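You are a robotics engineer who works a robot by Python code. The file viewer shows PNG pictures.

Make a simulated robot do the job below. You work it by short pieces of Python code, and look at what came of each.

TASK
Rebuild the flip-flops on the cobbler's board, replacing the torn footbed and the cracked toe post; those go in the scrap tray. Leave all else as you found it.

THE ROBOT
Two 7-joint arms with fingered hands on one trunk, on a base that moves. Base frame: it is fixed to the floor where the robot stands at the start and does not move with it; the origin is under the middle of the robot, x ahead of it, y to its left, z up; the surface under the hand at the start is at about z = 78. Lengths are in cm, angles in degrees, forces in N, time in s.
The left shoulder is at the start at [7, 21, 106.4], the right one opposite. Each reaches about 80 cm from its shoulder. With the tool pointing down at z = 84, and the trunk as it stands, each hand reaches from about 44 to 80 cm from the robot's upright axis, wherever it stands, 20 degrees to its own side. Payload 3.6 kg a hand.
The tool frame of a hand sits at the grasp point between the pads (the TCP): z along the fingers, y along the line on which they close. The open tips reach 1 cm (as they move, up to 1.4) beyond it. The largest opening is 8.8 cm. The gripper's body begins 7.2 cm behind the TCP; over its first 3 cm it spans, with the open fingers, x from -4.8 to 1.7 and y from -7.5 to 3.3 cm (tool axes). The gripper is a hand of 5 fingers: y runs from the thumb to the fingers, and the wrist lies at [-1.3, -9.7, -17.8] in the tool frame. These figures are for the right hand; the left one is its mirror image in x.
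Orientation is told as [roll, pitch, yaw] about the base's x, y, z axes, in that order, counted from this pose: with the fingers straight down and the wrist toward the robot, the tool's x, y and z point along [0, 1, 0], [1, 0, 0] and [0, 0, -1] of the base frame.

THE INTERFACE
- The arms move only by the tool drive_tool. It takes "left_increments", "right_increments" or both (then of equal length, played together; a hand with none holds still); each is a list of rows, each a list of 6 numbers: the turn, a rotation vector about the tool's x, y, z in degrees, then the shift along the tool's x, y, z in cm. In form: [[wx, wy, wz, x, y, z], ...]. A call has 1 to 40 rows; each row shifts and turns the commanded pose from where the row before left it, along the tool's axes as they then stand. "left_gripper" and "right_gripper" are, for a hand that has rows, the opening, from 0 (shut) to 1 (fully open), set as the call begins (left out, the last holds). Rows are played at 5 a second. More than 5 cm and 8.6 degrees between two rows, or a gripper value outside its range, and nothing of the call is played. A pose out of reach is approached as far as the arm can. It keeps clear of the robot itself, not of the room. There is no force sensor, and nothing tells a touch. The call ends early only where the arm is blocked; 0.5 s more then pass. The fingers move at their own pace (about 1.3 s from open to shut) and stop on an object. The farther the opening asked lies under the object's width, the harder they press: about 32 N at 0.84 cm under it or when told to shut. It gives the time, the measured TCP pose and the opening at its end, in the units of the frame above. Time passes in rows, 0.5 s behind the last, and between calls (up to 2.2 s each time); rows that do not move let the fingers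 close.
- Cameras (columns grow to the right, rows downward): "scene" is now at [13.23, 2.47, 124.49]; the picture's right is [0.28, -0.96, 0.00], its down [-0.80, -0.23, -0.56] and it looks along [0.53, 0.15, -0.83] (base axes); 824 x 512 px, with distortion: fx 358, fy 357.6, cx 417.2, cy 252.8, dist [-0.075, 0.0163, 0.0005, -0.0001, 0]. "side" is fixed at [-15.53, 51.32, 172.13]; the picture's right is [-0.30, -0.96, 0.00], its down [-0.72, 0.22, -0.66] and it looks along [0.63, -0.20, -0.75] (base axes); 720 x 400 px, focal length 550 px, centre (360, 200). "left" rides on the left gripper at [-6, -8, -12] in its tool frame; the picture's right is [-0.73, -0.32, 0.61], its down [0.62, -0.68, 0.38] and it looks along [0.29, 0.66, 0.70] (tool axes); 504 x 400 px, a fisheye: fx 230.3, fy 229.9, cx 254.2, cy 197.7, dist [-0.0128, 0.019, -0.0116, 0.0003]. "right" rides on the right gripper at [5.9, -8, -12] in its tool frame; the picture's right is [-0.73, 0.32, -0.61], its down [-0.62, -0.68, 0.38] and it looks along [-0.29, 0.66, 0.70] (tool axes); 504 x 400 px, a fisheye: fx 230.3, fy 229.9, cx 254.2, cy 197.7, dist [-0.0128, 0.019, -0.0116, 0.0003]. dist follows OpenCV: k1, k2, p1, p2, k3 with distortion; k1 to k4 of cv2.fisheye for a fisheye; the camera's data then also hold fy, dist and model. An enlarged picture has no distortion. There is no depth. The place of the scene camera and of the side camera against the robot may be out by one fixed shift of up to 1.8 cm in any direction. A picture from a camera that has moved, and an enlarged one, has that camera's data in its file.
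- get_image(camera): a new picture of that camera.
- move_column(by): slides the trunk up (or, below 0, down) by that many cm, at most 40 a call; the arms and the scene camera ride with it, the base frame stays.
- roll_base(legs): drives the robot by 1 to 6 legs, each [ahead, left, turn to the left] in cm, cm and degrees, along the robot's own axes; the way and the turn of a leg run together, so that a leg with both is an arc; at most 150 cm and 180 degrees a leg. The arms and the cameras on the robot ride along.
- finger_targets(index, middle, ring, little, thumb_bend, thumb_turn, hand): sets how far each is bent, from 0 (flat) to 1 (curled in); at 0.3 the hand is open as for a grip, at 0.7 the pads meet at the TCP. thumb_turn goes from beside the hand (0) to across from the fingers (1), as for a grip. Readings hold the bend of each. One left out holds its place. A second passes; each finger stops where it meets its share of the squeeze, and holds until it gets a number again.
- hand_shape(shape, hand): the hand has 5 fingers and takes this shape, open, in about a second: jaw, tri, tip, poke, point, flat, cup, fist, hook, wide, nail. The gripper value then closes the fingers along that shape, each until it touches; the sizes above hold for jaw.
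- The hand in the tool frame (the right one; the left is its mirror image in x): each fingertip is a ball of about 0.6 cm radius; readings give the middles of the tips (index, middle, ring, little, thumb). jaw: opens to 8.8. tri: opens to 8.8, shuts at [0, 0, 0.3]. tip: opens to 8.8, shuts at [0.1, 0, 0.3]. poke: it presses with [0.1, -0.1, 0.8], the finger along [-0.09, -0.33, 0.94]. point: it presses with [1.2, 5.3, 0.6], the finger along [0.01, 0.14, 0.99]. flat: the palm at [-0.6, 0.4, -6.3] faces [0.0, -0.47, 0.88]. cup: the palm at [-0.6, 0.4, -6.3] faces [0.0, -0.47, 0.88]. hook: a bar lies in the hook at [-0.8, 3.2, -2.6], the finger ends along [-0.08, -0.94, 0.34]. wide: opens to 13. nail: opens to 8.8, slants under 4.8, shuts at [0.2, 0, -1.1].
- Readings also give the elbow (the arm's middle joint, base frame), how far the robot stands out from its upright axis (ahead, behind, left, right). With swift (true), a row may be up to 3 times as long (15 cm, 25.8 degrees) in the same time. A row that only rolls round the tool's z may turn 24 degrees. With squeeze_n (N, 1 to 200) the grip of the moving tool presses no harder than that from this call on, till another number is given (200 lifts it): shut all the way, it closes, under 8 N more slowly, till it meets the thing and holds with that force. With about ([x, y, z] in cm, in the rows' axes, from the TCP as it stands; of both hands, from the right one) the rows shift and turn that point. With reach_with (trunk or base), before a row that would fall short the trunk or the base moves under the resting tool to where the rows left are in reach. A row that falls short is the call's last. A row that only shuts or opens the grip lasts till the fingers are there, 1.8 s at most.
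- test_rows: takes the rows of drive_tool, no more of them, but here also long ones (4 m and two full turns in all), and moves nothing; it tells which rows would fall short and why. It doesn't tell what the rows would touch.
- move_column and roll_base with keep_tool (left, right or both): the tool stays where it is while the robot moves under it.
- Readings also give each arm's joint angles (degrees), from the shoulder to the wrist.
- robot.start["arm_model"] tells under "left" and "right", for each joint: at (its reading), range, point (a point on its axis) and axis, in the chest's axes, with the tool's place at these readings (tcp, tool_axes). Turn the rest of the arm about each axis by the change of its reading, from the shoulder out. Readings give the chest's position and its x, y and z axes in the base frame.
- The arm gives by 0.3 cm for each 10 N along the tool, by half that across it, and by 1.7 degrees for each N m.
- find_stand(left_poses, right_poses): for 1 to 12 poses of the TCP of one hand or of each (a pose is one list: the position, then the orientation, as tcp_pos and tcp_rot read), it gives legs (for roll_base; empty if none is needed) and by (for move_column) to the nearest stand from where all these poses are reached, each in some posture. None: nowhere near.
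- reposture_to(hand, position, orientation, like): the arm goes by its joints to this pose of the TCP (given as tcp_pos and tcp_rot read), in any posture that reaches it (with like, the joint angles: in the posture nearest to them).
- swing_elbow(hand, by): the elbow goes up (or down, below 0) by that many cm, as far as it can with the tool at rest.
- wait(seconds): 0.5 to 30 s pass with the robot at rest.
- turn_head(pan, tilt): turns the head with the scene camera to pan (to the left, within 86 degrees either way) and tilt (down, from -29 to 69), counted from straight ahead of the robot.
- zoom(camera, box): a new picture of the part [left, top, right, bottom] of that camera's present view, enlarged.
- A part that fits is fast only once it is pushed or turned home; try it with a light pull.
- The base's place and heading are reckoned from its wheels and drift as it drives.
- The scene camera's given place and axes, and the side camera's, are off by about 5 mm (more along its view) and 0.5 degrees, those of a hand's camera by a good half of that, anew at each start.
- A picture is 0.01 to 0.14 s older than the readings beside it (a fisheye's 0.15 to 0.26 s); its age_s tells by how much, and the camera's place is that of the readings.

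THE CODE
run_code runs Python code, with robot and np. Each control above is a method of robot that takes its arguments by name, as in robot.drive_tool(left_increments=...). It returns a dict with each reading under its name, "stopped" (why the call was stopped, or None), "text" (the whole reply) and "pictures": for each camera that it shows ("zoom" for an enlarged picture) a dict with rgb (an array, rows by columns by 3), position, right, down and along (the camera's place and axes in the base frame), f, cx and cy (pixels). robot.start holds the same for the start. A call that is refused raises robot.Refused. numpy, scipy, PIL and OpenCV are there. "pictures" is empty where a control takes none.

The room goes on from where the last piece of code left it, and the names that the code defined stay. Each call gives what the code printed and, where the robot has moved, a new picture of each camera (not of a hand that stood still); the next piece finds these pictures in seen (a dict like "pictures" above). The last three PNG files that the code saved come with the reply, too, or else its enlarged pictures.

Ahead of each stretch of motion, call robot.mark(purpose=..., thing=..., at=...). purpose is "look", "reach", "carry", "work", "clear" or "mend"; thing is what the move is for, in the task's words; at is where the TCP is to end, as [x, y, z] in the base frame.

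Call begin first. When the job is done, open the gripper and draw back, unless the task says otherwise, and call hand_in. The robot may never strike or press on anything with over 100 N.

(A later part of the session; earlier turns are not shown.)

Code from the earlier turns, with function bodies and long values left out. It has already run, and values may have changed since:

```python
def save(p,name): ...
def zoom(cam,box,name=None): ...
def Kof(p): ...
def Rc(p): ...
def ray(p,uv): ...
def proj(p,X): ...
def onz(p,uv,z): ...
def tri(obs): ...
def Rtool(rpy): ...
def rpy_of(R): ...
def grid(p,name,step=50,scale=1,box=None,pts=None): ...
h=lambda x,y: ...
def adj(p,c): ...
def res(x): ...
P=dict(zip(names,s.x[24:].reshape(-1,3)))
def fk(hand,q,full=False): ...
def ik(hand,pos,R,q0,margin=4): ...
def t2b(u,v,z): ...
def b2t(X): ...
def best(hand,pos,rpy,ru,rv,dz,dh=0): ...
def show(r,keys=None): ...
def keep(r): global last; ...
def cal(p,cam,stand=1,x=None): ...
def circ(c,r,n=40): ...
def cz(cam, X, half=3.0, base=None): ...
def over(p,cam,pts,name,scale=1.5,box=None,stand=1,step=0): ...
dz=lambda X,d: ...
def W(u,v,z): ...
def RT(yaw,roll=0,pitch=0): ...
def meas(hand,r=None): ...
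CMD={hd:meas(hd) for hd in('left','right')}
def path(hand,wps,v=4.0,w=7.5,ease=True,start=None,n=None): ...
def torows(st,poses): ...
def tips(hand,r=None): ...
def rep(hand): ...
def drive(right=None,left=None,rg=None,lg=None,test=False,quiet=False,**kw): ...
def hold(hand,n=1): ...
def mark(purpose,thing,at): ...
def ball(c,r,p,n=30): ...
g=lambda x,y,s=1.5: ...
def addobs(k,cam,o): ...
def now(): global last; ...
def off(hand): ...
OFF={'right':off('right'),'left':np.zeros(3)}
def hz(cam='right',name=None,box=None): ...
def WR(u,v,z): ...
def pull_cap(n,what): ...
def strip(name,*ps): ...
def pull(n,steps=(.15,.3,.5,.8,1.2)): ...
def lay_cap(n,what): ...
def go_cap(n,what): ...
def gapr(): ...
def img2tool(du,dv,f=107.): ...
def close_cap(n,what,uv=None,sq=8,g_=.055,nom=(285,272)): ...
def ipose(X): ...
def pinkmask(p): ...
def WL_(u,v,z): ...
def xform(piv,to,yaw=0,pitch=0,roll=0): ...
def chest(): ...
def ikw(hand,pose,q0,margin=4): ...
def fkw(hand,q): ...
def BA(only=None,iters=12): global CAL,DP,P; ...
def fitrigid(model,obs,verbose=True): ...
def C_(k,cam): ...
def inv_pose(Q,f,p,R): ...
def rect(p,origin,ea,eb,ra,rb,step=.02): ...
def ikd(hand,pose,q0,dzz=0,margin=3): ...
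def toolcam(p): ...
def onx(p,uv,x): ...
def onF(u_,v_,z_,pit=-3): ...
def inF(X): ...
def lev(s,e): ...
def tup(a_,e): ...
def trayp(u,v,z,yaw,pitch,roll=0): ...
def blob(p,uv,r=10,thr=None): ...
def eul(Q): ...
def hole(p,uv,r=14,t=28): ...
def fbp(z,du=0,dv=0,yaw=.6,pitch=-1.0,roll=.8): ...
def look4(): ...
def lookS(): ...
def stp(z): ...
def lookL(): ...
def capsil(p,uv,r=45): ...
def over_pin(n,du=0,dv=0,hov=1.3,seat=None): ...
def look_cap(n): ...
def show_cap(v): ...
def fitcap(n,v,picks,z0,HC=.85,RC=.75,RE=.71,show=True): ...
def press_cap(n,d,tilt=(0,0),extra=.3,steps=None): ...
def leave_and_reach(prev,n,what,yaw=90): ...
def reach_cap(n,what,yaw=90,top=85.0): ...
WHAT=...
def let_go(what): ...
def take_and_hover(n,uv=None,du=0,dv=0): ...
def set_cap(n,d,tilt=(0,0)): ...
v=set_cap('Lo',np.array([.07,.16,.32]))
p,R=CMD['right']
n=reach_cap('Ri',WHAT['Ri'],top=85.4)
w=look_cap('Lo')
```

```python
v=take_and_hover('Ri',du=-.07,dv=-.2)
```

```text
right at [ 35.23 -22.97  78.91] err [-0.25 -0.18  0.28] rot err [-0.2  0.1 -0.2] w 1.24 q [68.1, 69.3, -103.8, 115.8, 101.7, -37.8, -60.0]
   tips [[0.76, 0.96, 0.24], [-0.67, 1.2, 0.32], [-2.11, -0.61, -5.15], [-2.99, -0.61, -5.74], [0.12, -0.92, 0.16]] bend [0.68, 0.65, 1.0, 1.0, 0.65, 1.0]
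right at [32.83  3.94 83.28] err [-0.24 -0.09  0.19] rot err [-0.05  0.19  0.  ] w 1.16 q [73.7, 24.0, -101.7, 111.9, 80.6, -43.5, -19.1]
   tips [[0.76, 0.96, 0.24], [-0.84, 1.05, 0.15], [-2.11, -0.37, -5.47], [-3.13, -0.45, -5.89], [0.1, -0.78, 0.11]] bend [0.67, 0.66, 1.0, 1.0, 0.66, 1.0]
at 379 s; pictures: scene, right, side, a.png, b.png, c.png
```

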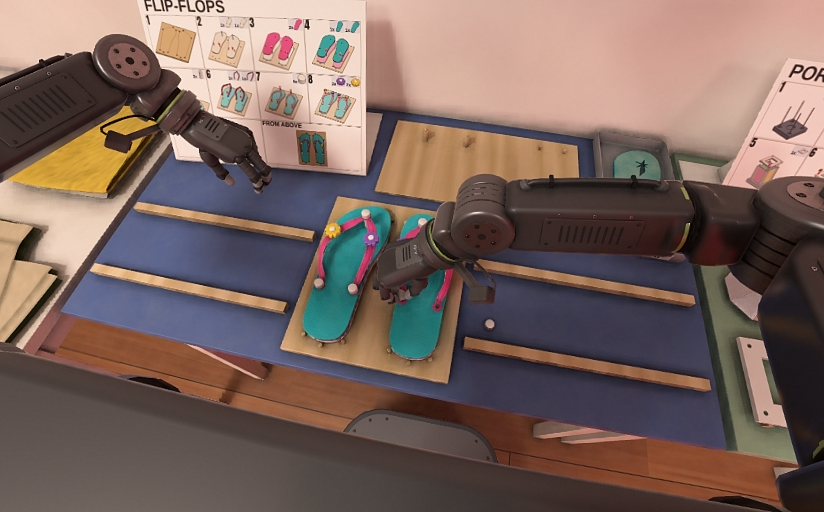

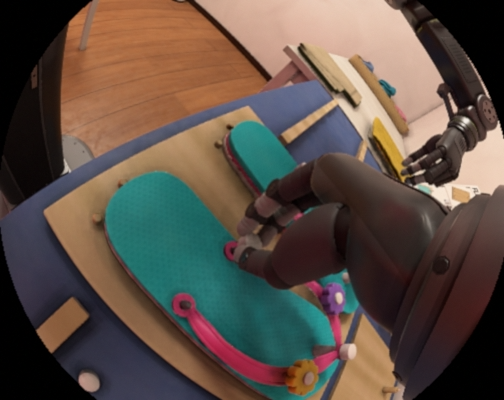

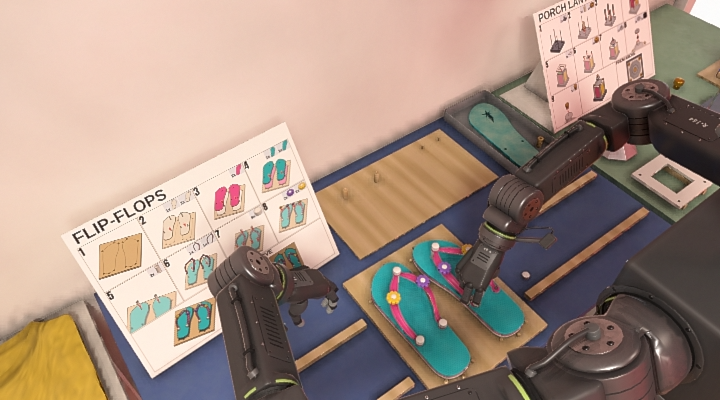

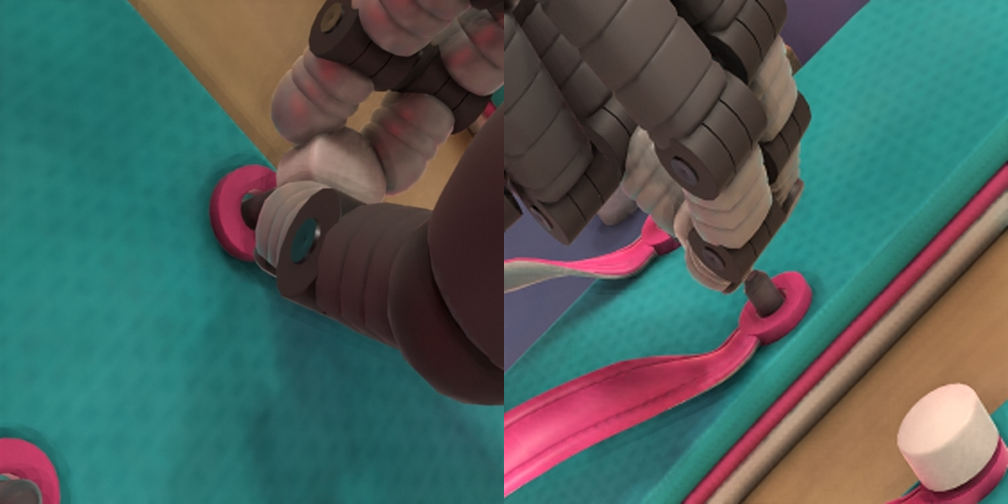

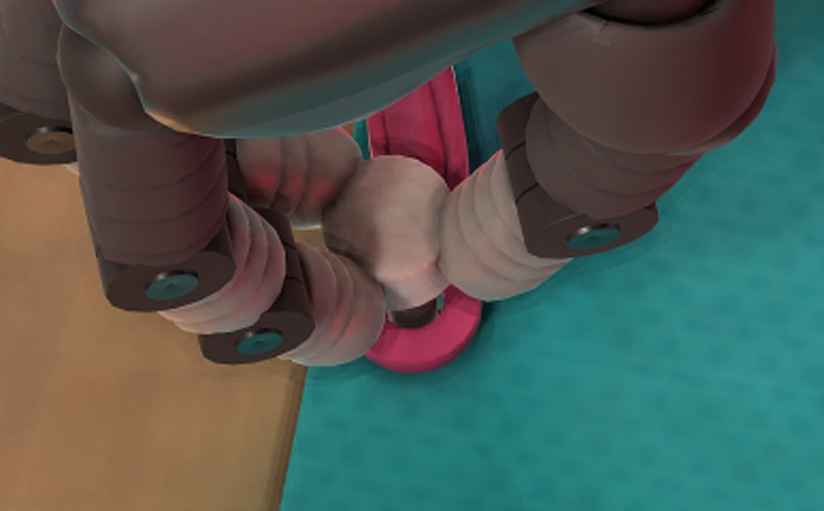

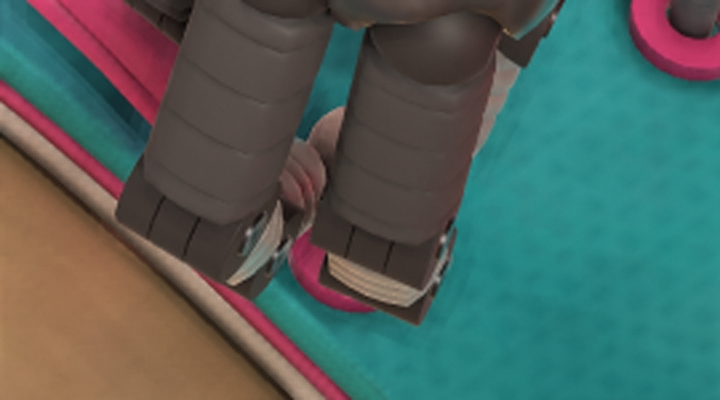

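```python
d=fitcap('Ri',v,[(1,'t',[(388,155),(350,169),(323,218),(428,168),(447,192),(395,276),(360,268),(425,264)]),(1,'b',[(400,310),(386,309),(430,300),(445,287)]),(1,'e',[(481,305),(415,362),(372,346),(463,343)]),
 (0,'t',[(340,128),(370,142),(386,175),(383,198),(312,150),(310,175)]),(0,'b',[(277,178),(286,153)]),(0,'e',[(252,165),(228,178),(218,205),(228,238),(250,255)]),(2,'t',[(308,140),(320,117),(343,106)])],82.8)
```

```text
bottom - pin tip [0.05 0.12 0.54] tilt(u,v) deg [-0.8  0.8] top [32.92  4.17 83.25] rms 0.87 cam [-0.01  0.05  0.01 -0.04 -0.05 -0.04  0.    0.  ]
at 379 s; pictures: t.png, a.png
```

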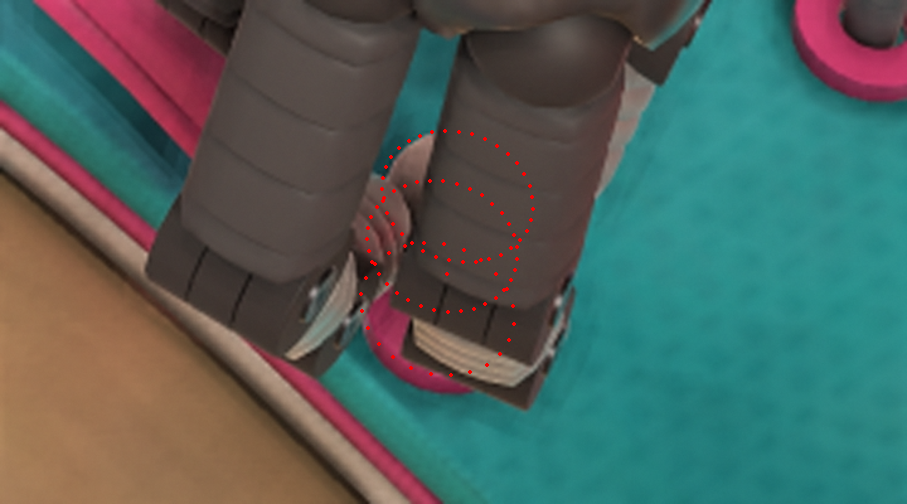

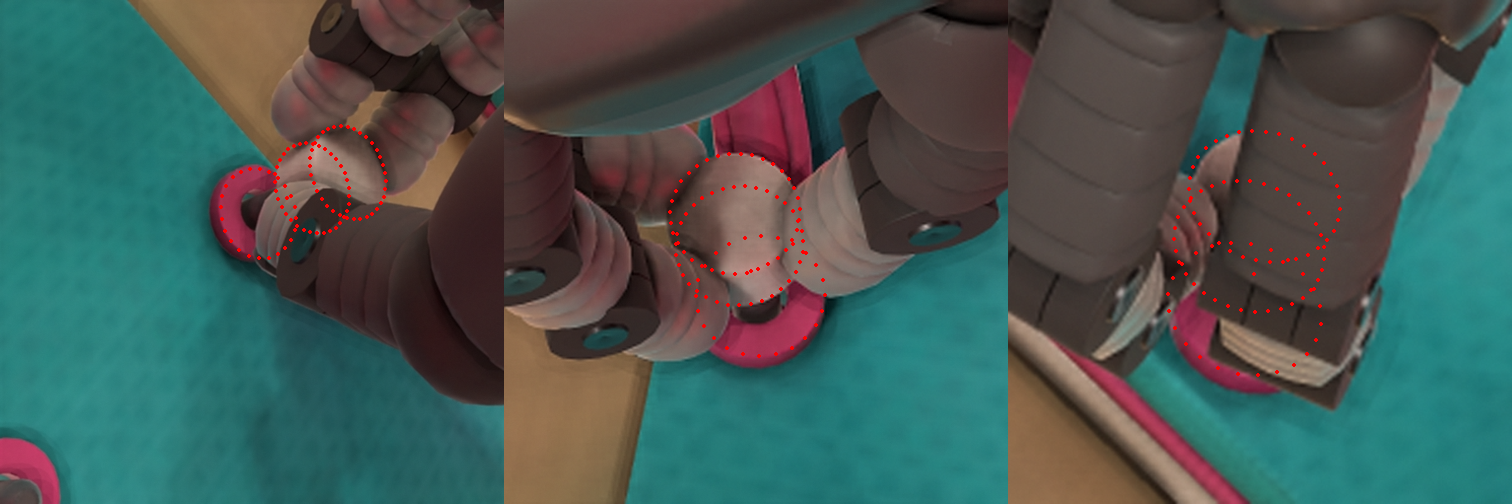

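```python
v=set_cap('Ri',d+[0,.02,0])
```

```text
right at [32.85  3.84 82.25] err [-0.17 -0.05  0.24] rot err [0.07 0.12 0.  ] w 1.17 q [72.6, 24.0, -102.2, 111.1, 79.8, -42.8, -19.9]
   tips [[0.76, 0.96, 0.24], [-0.84, 1.05, 0.15], [-2.11, -0.37, -5.47], [-3.13, -0.45, -5.89], [0.1, -0.78, 0.11]] bend [0.68, 0.66, 1.0, 1.0, 0.66, 1.0]
at 381 s; pictures: scene, right, side, a.png, b.png, c.png
```

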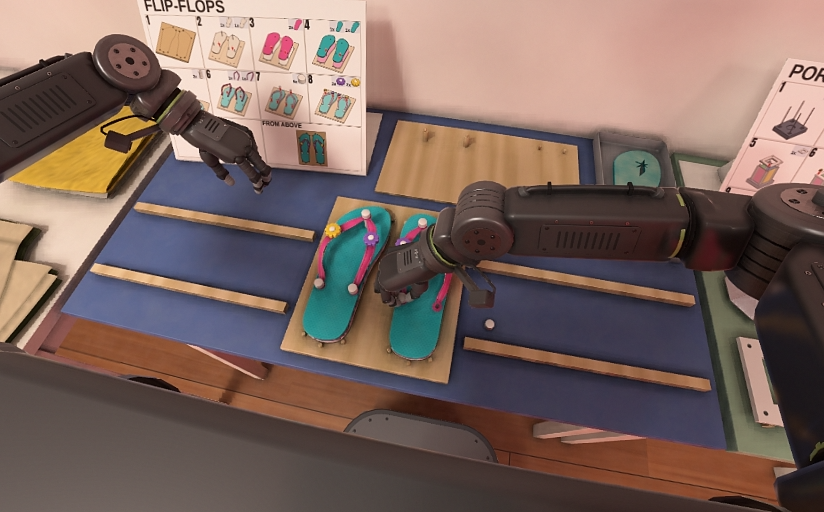

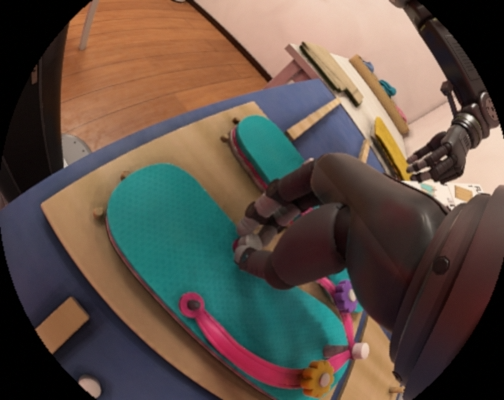

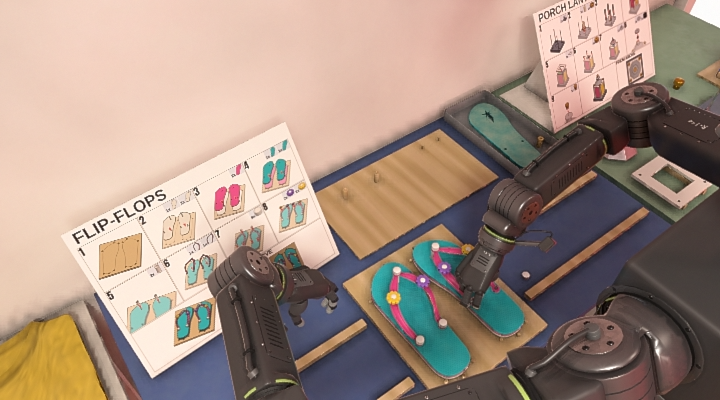

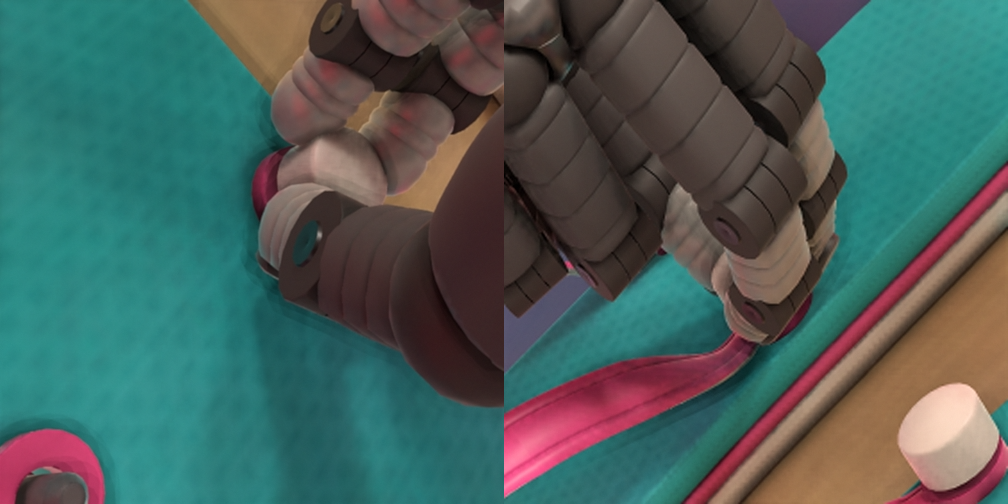

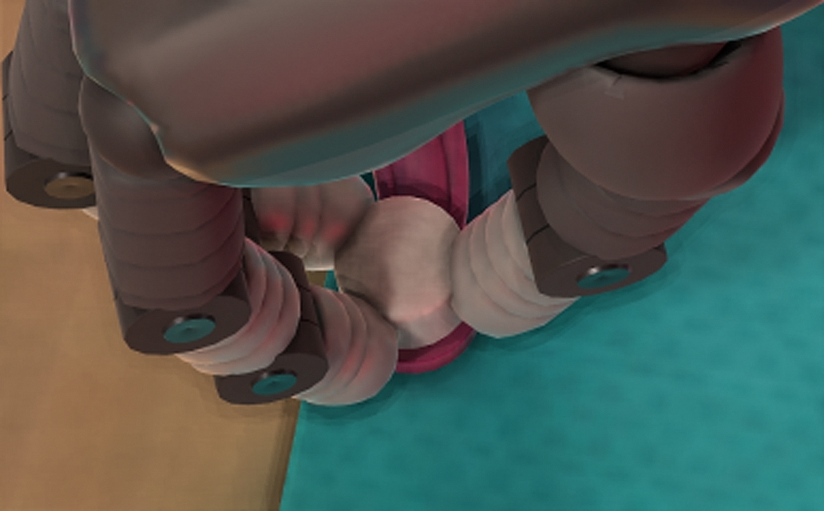

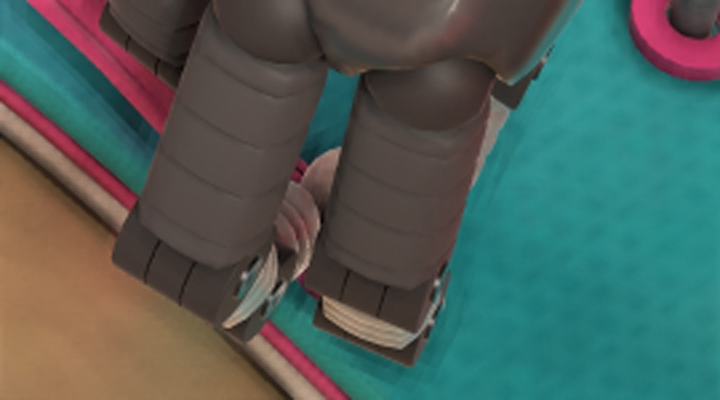

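```python
let_go(WHAT['Ri']); n=reach_cap('Ro',WHAT['Ro'],top=85.0); w=look_cap('Ri'); strip('a.png',n,w[3]); save(w[1],'b.png')
```

```text
right at [ 32.23 -10.18  79.01] err [-0.27 -0.16  0.41] rot err [ 0.3 -0.2 -0. ] w 2.89 q [68.2, 51.7, -106.5, 123.8, 69.2, -34.8, -17.0]
   tips [[0.77, 2.1, 0.33], [-0.72, 2.0, 0.33], [-2.11, -0.56, -4.6], [-3.03, -0.72, -5.26], [0.0, -2.09, 0.15]] bend [0.57, 0.57, 0.95, 0.96, 0.57, 1.0]
at 386 s; pictures: scene, right, side, a.png, b.png
```

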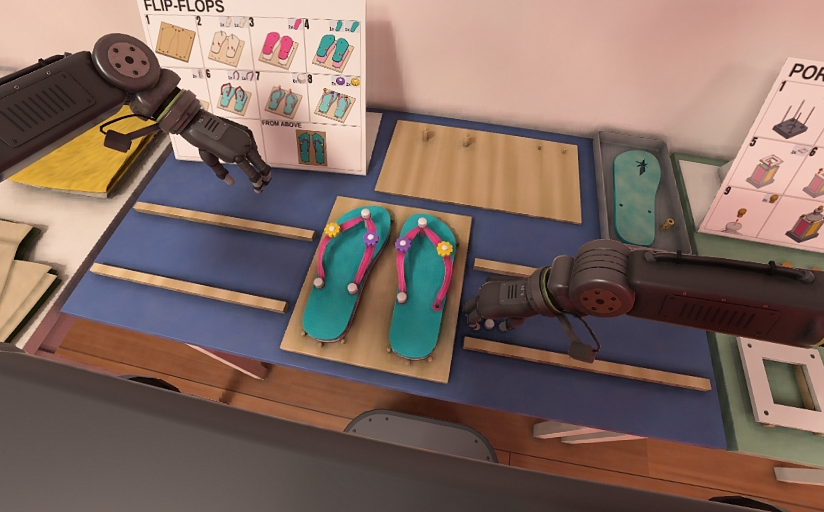

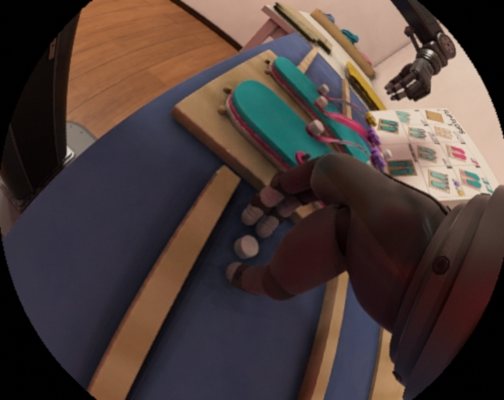

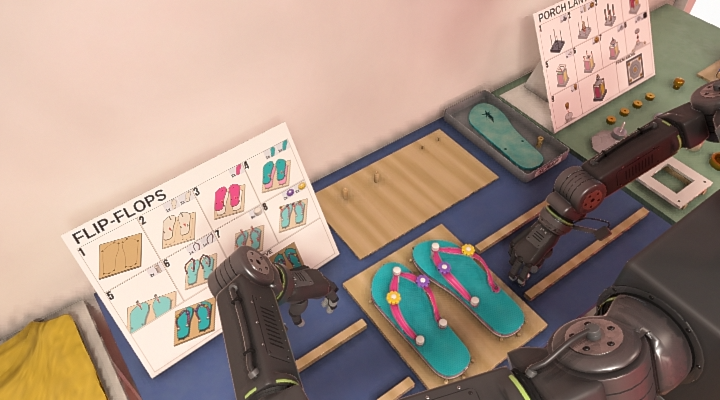

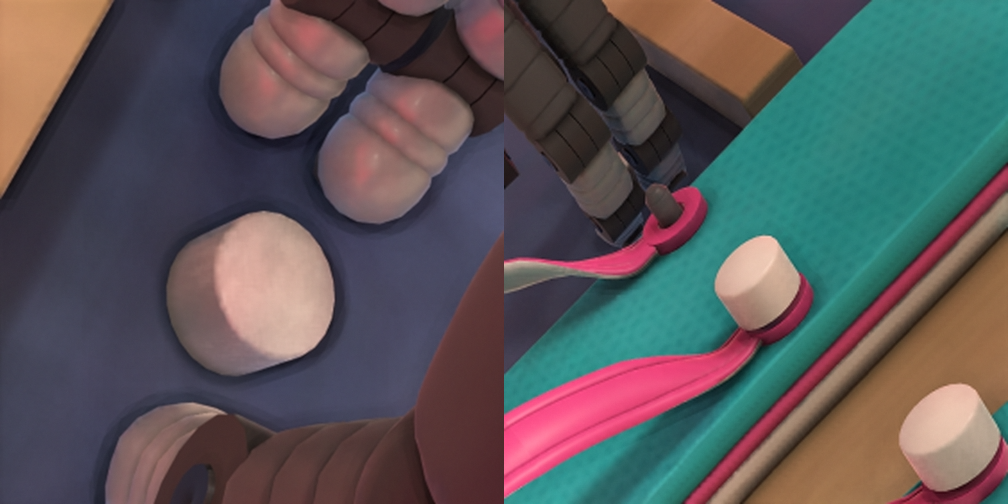

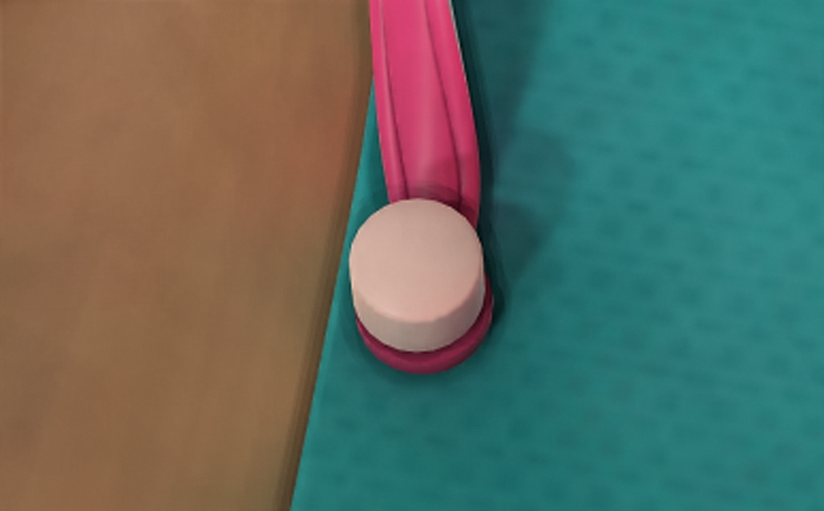

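```python
v=take_and_hover('Ro',du=-.1,dv=-.3)
```

```text
right at [ 32.29 -10.06  78.97] err [-0.21 -0.05  0.34] rot err [ 0.  -0.1  0.1] w 1.29 q [68.2, 51.5, -106.5, 123.7, 69.0, -34.9, -16.8]
   tips [[0.74, 1.03, 0.24], [-0.75, 1.0, 0.23], [-2.09, -0.58, -5.23], [-3.05, -0.79, -5.74], [0.08, -0.88, 0.1]] bend [0.67, 0.67, 1.0, 1.0, 0.64, 1.0]
right at [32.9  -1.73 83.42] err [-0.1  -0.19  0.33] rot err [-0.21  0.06 -0.1 ] w 1.12 q [73.7, 35.3, -102.5, 119.7, 77.1, -42.4, -16.6]
   tips [[0.74, 1.03, 0.24], [-0.75, 1.0, 0.23], [-2.09, -0.35, -5.43], [-3.09, -0.4, -5.84], [0.01, -0.95, 0.18]] bend [0.68, 0.67, 1.0, 1.0, 0.65, 1.0]
at 389 s; pictures: scene, right, side, a.png, b.png, c.png
```

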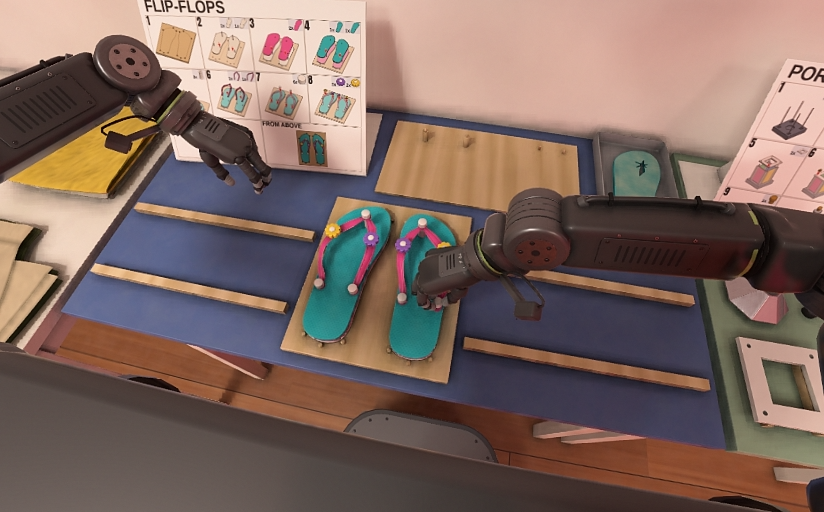

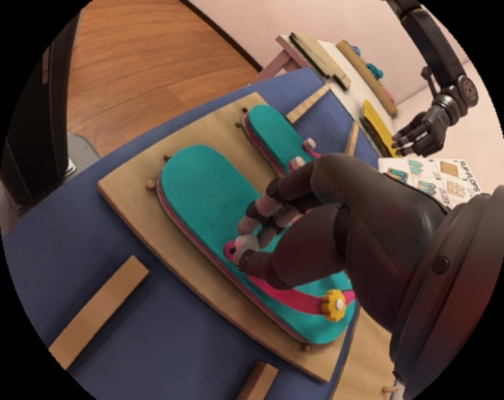

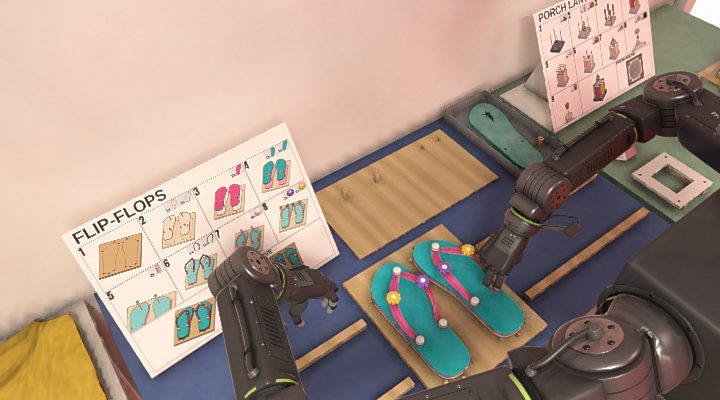

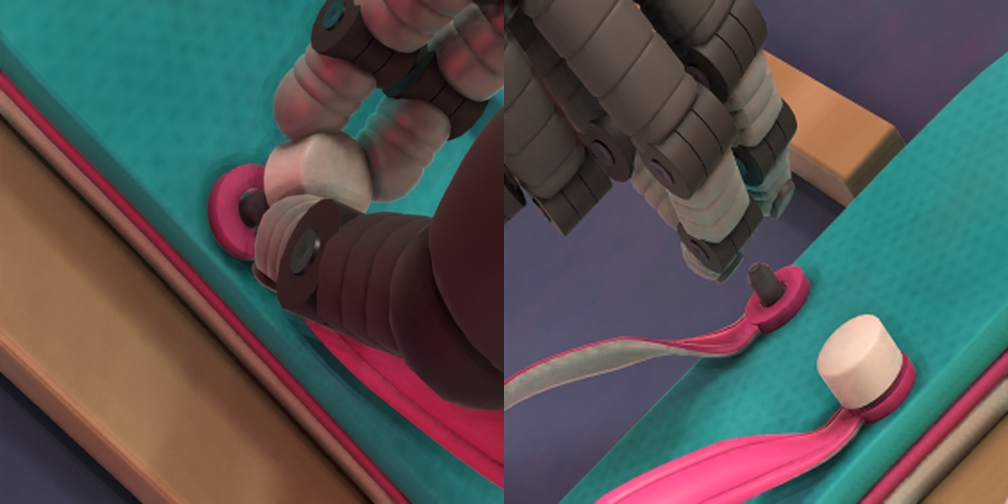

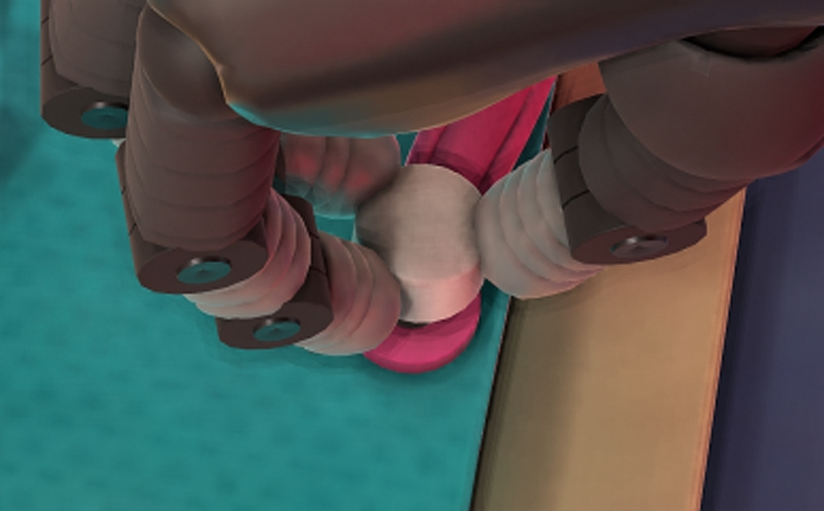

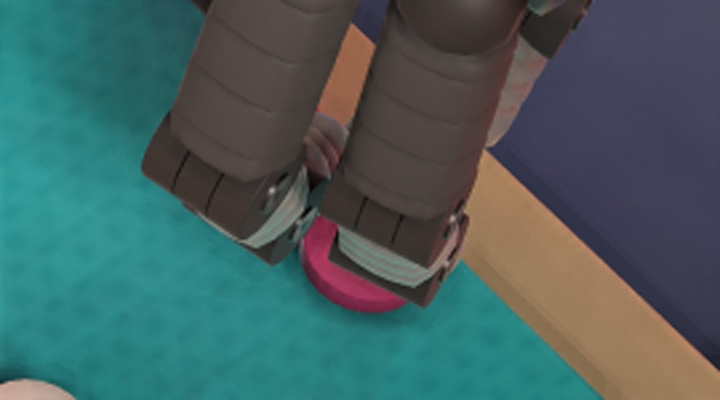

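```python
d=fitcap('Ro',v,[(1,'t',[(422,163),(385,177),(357,222),(462,177),(482,200),(425,286),(392,276),(462,272)]),(1,'b',[(420,324),(402,321),(455,314),(478,290)]),(1,'e',[(481,305),(415,361),(372,345),(463,342)]),
 (0,'t',[(327,133),(357,147),(373,179),(369,208),(300,156),(300,184)]),(0,'b',[(264,180),(274,154)]),(0,'e',[(251,164),(227,177),(217,204),(227,237),(249,254)]),(2,'e',[(302,248),(310,225),(325,285),(365,298)])],82.8)
```

```text
bottom - pin tip [-0.09 -0.09  0.58] tilt(u,v) deg [2.7 0.4] top [32.77 -1.52 83.27] rms 0.82 cam [ 0.    0.03 -0.   -0.02 -0.06 -0.01  0.    0.  ]
at 389 s; pictures: t.png, a.png
```

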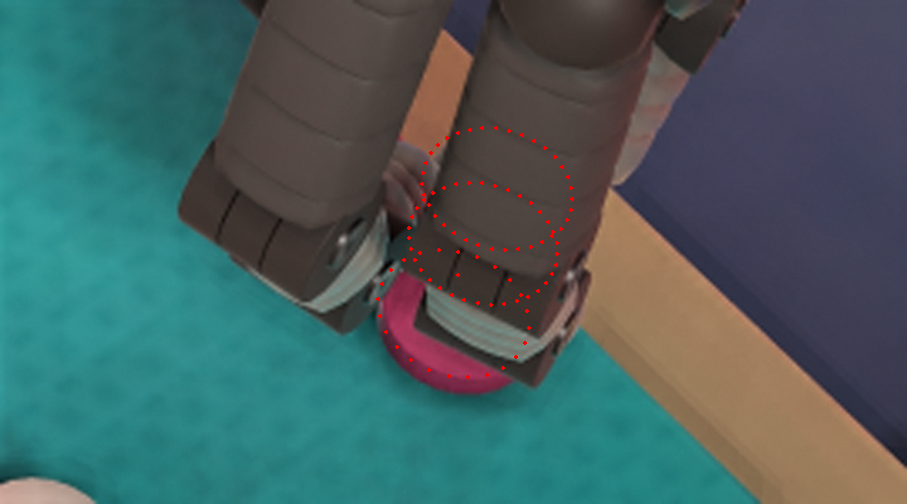

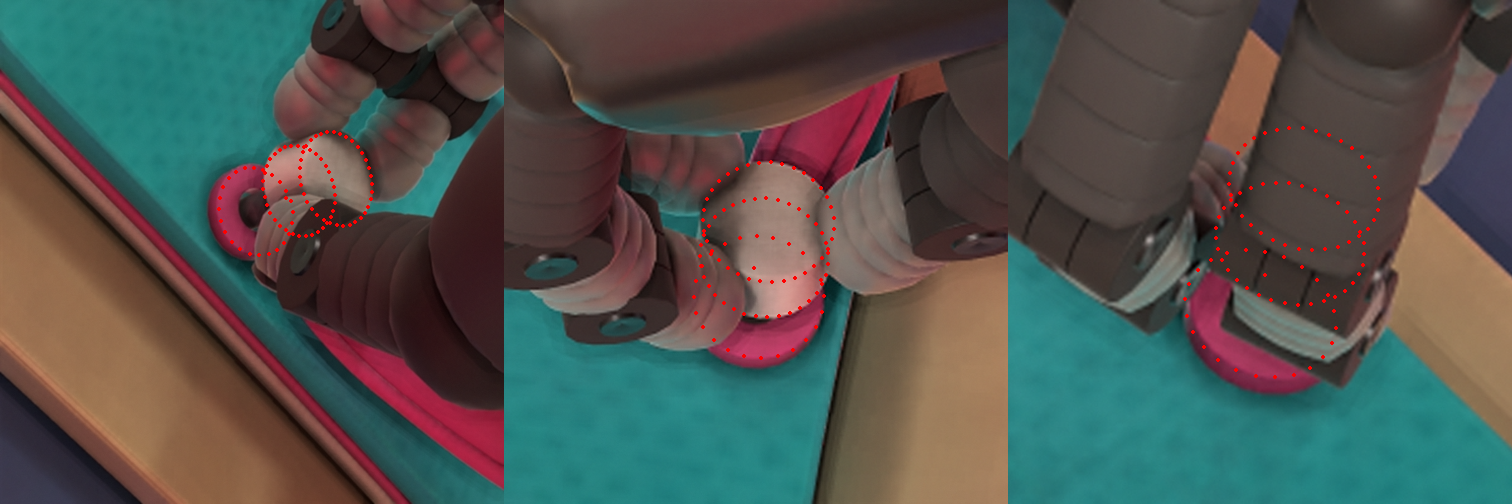

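```python
v=set_cap('Ro',np.array([-.07,-.06,.58]),(1.5,0))
```

```text
right at [32.87 -1.57 82.33] err [-0.17 -0.08  0.33] rot err [-0.05  0.07 -0.1 ] w 1.12 q [72.3, 35.1, -103.2, 119.3, 73.5, -41.3, -16.0]
   tips [[0.74, 1.03, 0.24], [-0.75, 1.0, 0.23], [-2.09, -0.35, -5.43], [-3.09, -0.4, -5.84], [0.01, -0.95, 0.18]] bend [0.68, 0.68, 1.0, 1.0, 0.66, 1.0]
at 390 s; pictures: scene, right, side, a.png, b.png, c.png
```

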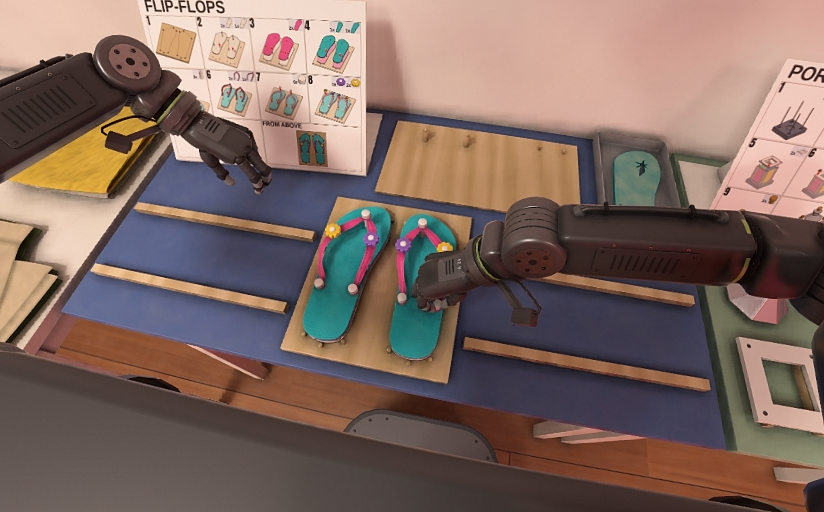

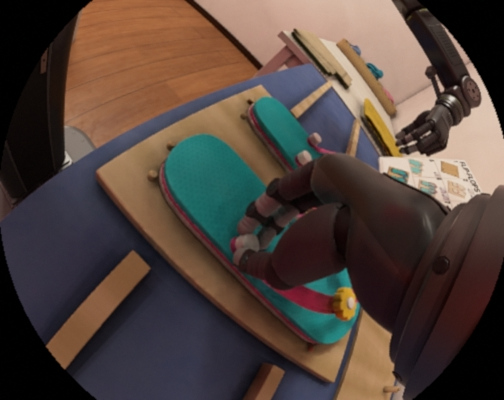

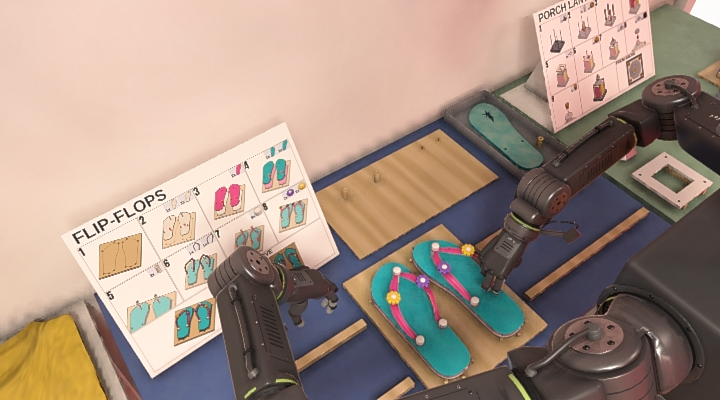

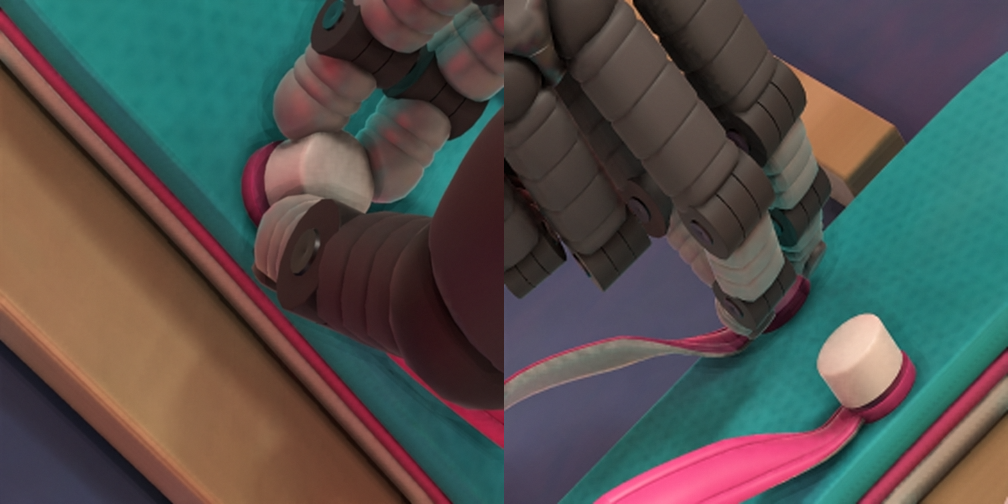

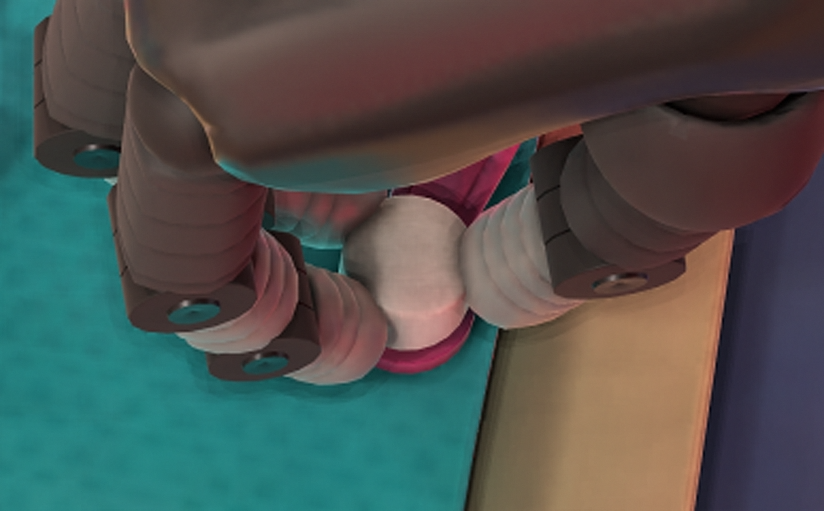

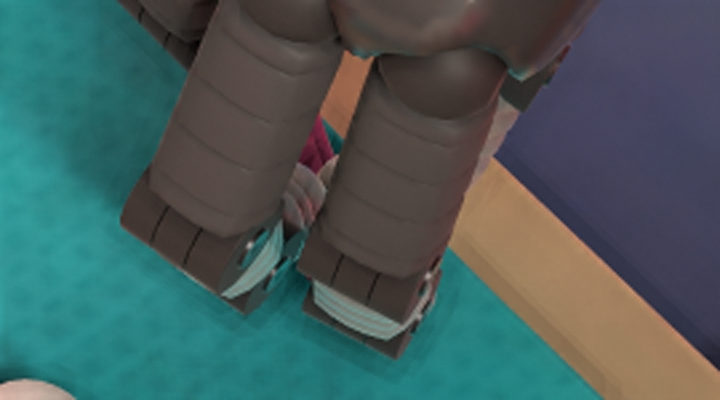

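```python
p,R=CMD['right']; mark('clear',WHAT['Ro'],dz(p+OFF['right'],3))
R100=RT(100); pin=b2t(P['pRo'])
drive(right=[(p,R),(dz(p,.1),R),(dz(p,.7),R),(dz(p,1.9),R100),(W(pin[0]+.2,pin[1]+.1,85.0),R100)],rg=.33,squeeze_n=200,quiet=True)
mark('reach','cap on the right outer pin',dz(P['Ro'],1))
r=keep(robot.hand_shape(shape='poke',hand='right')); rep('right'); print([b2t(x) for x in tips('right')])
w=look_cap('Ro'); show_cap(w); PRE={'Ro':w}
```

```text
right at [32.96 -1.46 85.3 ] err [-0.06 -0.13  0.3 ] rot err [-0.28 -0.15 -0.1 ] w 0.01 q [76.5, 35.3, -102.1, 121.3, 78.9, -43.3, -15.2]
   tips [[0.16, -0.3, 0.17], [-0.84, -0.36, -3.82], [-2.13, -0.43, -4.43], [-3.2, -0.7, -4.66], [1.19, 0.35, -2.98]] bend [0.72, 0.91, 0.93, 0.92, 1.0, 0.87]
[array([32.85, -1.78, 85.13]), array([33.84, -1.65, 89.12]), array([35.12, -1.49, 89.74]), array([36.22, -1.58, 89.97]), array([31.72, -1.3 , 88.28])]
at 395 s; pictures: scene, right, side, a.png, b.png, c.png
```

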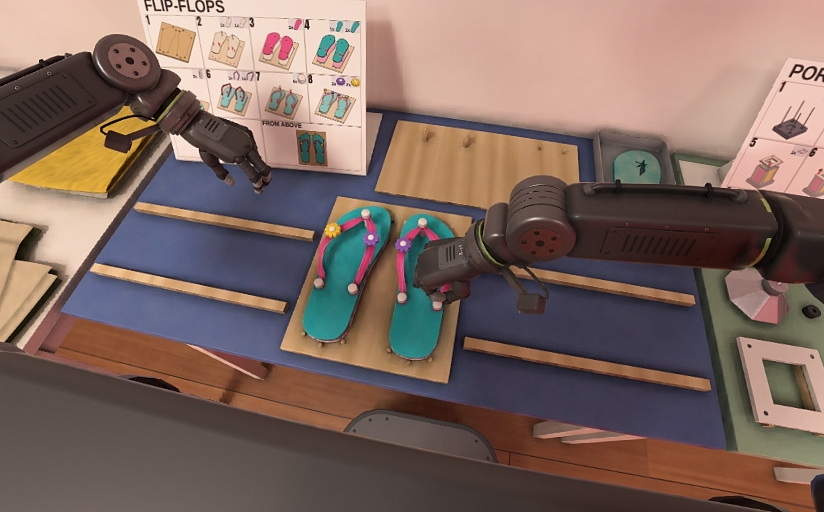

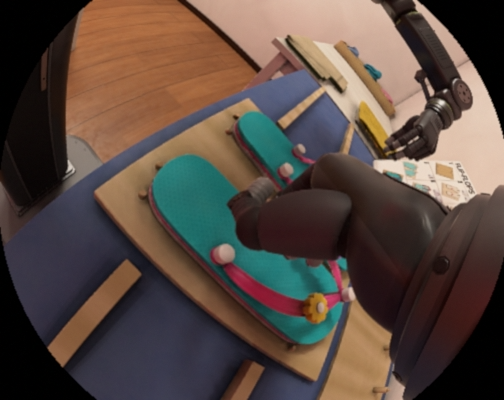

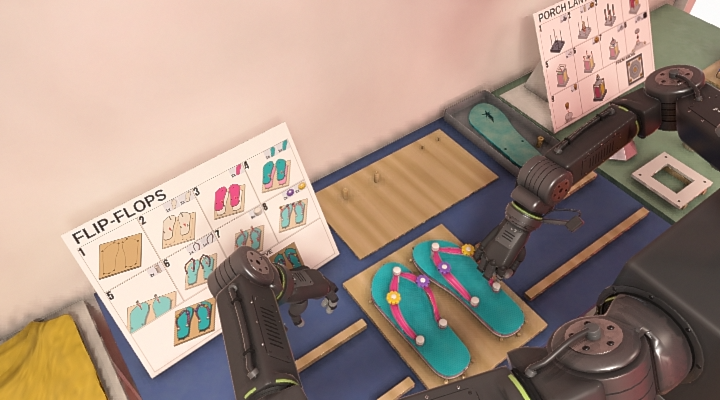

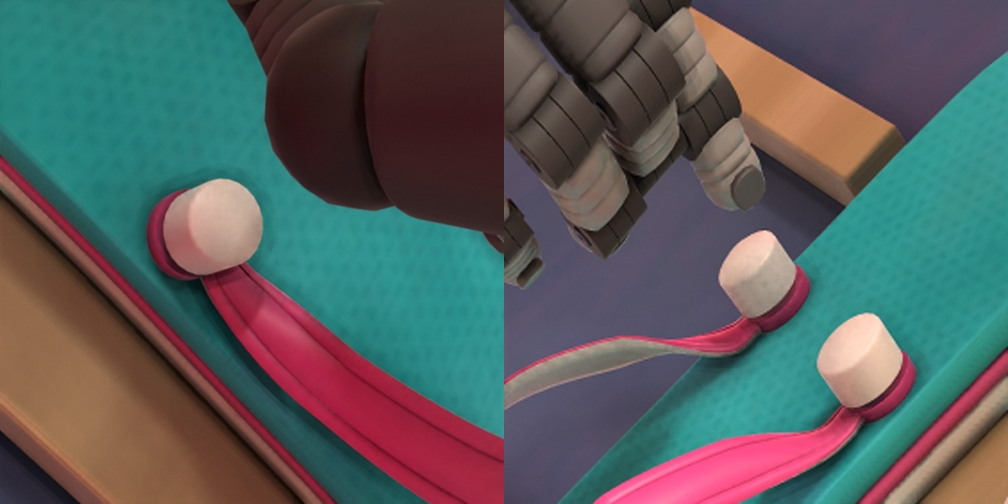

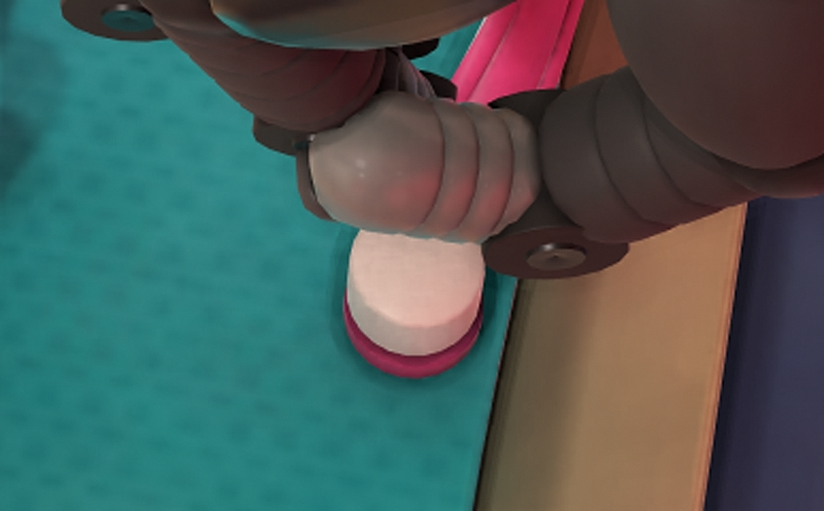

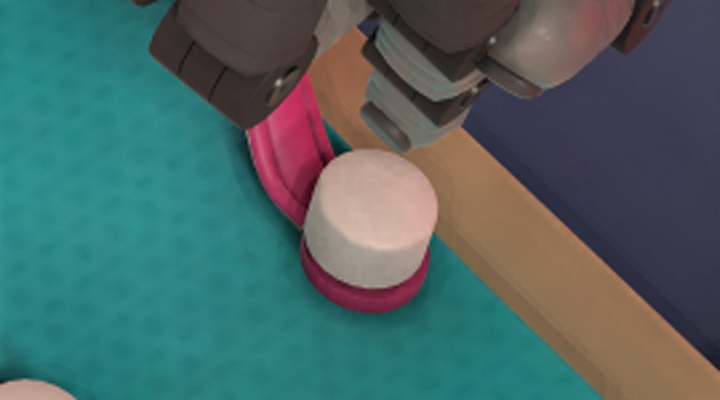

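```python
TIP=np.array([.13,-.22,.18]); OFFP=W(-.18,-.1,.22)
CAPXY={'Ro':(32.79,-1.47),'Ri':(32.88,4.01),'Li':(32.88,12.01),'Lo':(32.81,17.49),'Lt':(45.5,12.83),'Rt':(45.45,3.15)}
def pk(n,e,yaw):
    R=RT(yaw); zt=84.59 if n[1]=='t' else 82.0
    return (W(*CAPXY[n],zt+.6+e)-R@TIP-OFFP,R)
mark('work','cap on the right outer pin',pk('Ro',0,100)[0]+OFFP)
drive(right=[pk('Ro',e,100) for e in(1.3,.55,.2,-.05,-.3,-.45,-.45)])
print(b2t(tips('right')[0])); w=look_cap('Ro'); strip('a.png',PRE['Ro'][3],w[3]); save(w[2],'c.png')
```

```text
right at [32.81 -1.01 82.93] err [-0.25  0.12  0.82] rot err [ 0.03 -0.2   0.1 ] w 0.01 q [73.6, 34.2, -103.1, 118.6, 76.8, -41.3, -16.6]
   tips [[0.16, -0.3, 0.17], [-0.74, -0.35, -3.87], [-2.13, -0.58, -4.59], [-3.14, -0.7, -5.13], [0.49, -0.23, -3.39]] bend [0.72, 0.93, 0.95, 0.96, 1.0, 1.0]
[32.7  -1.33 82.76]
at 397 s; pictures: scene, right, side, a.png, c.png
```

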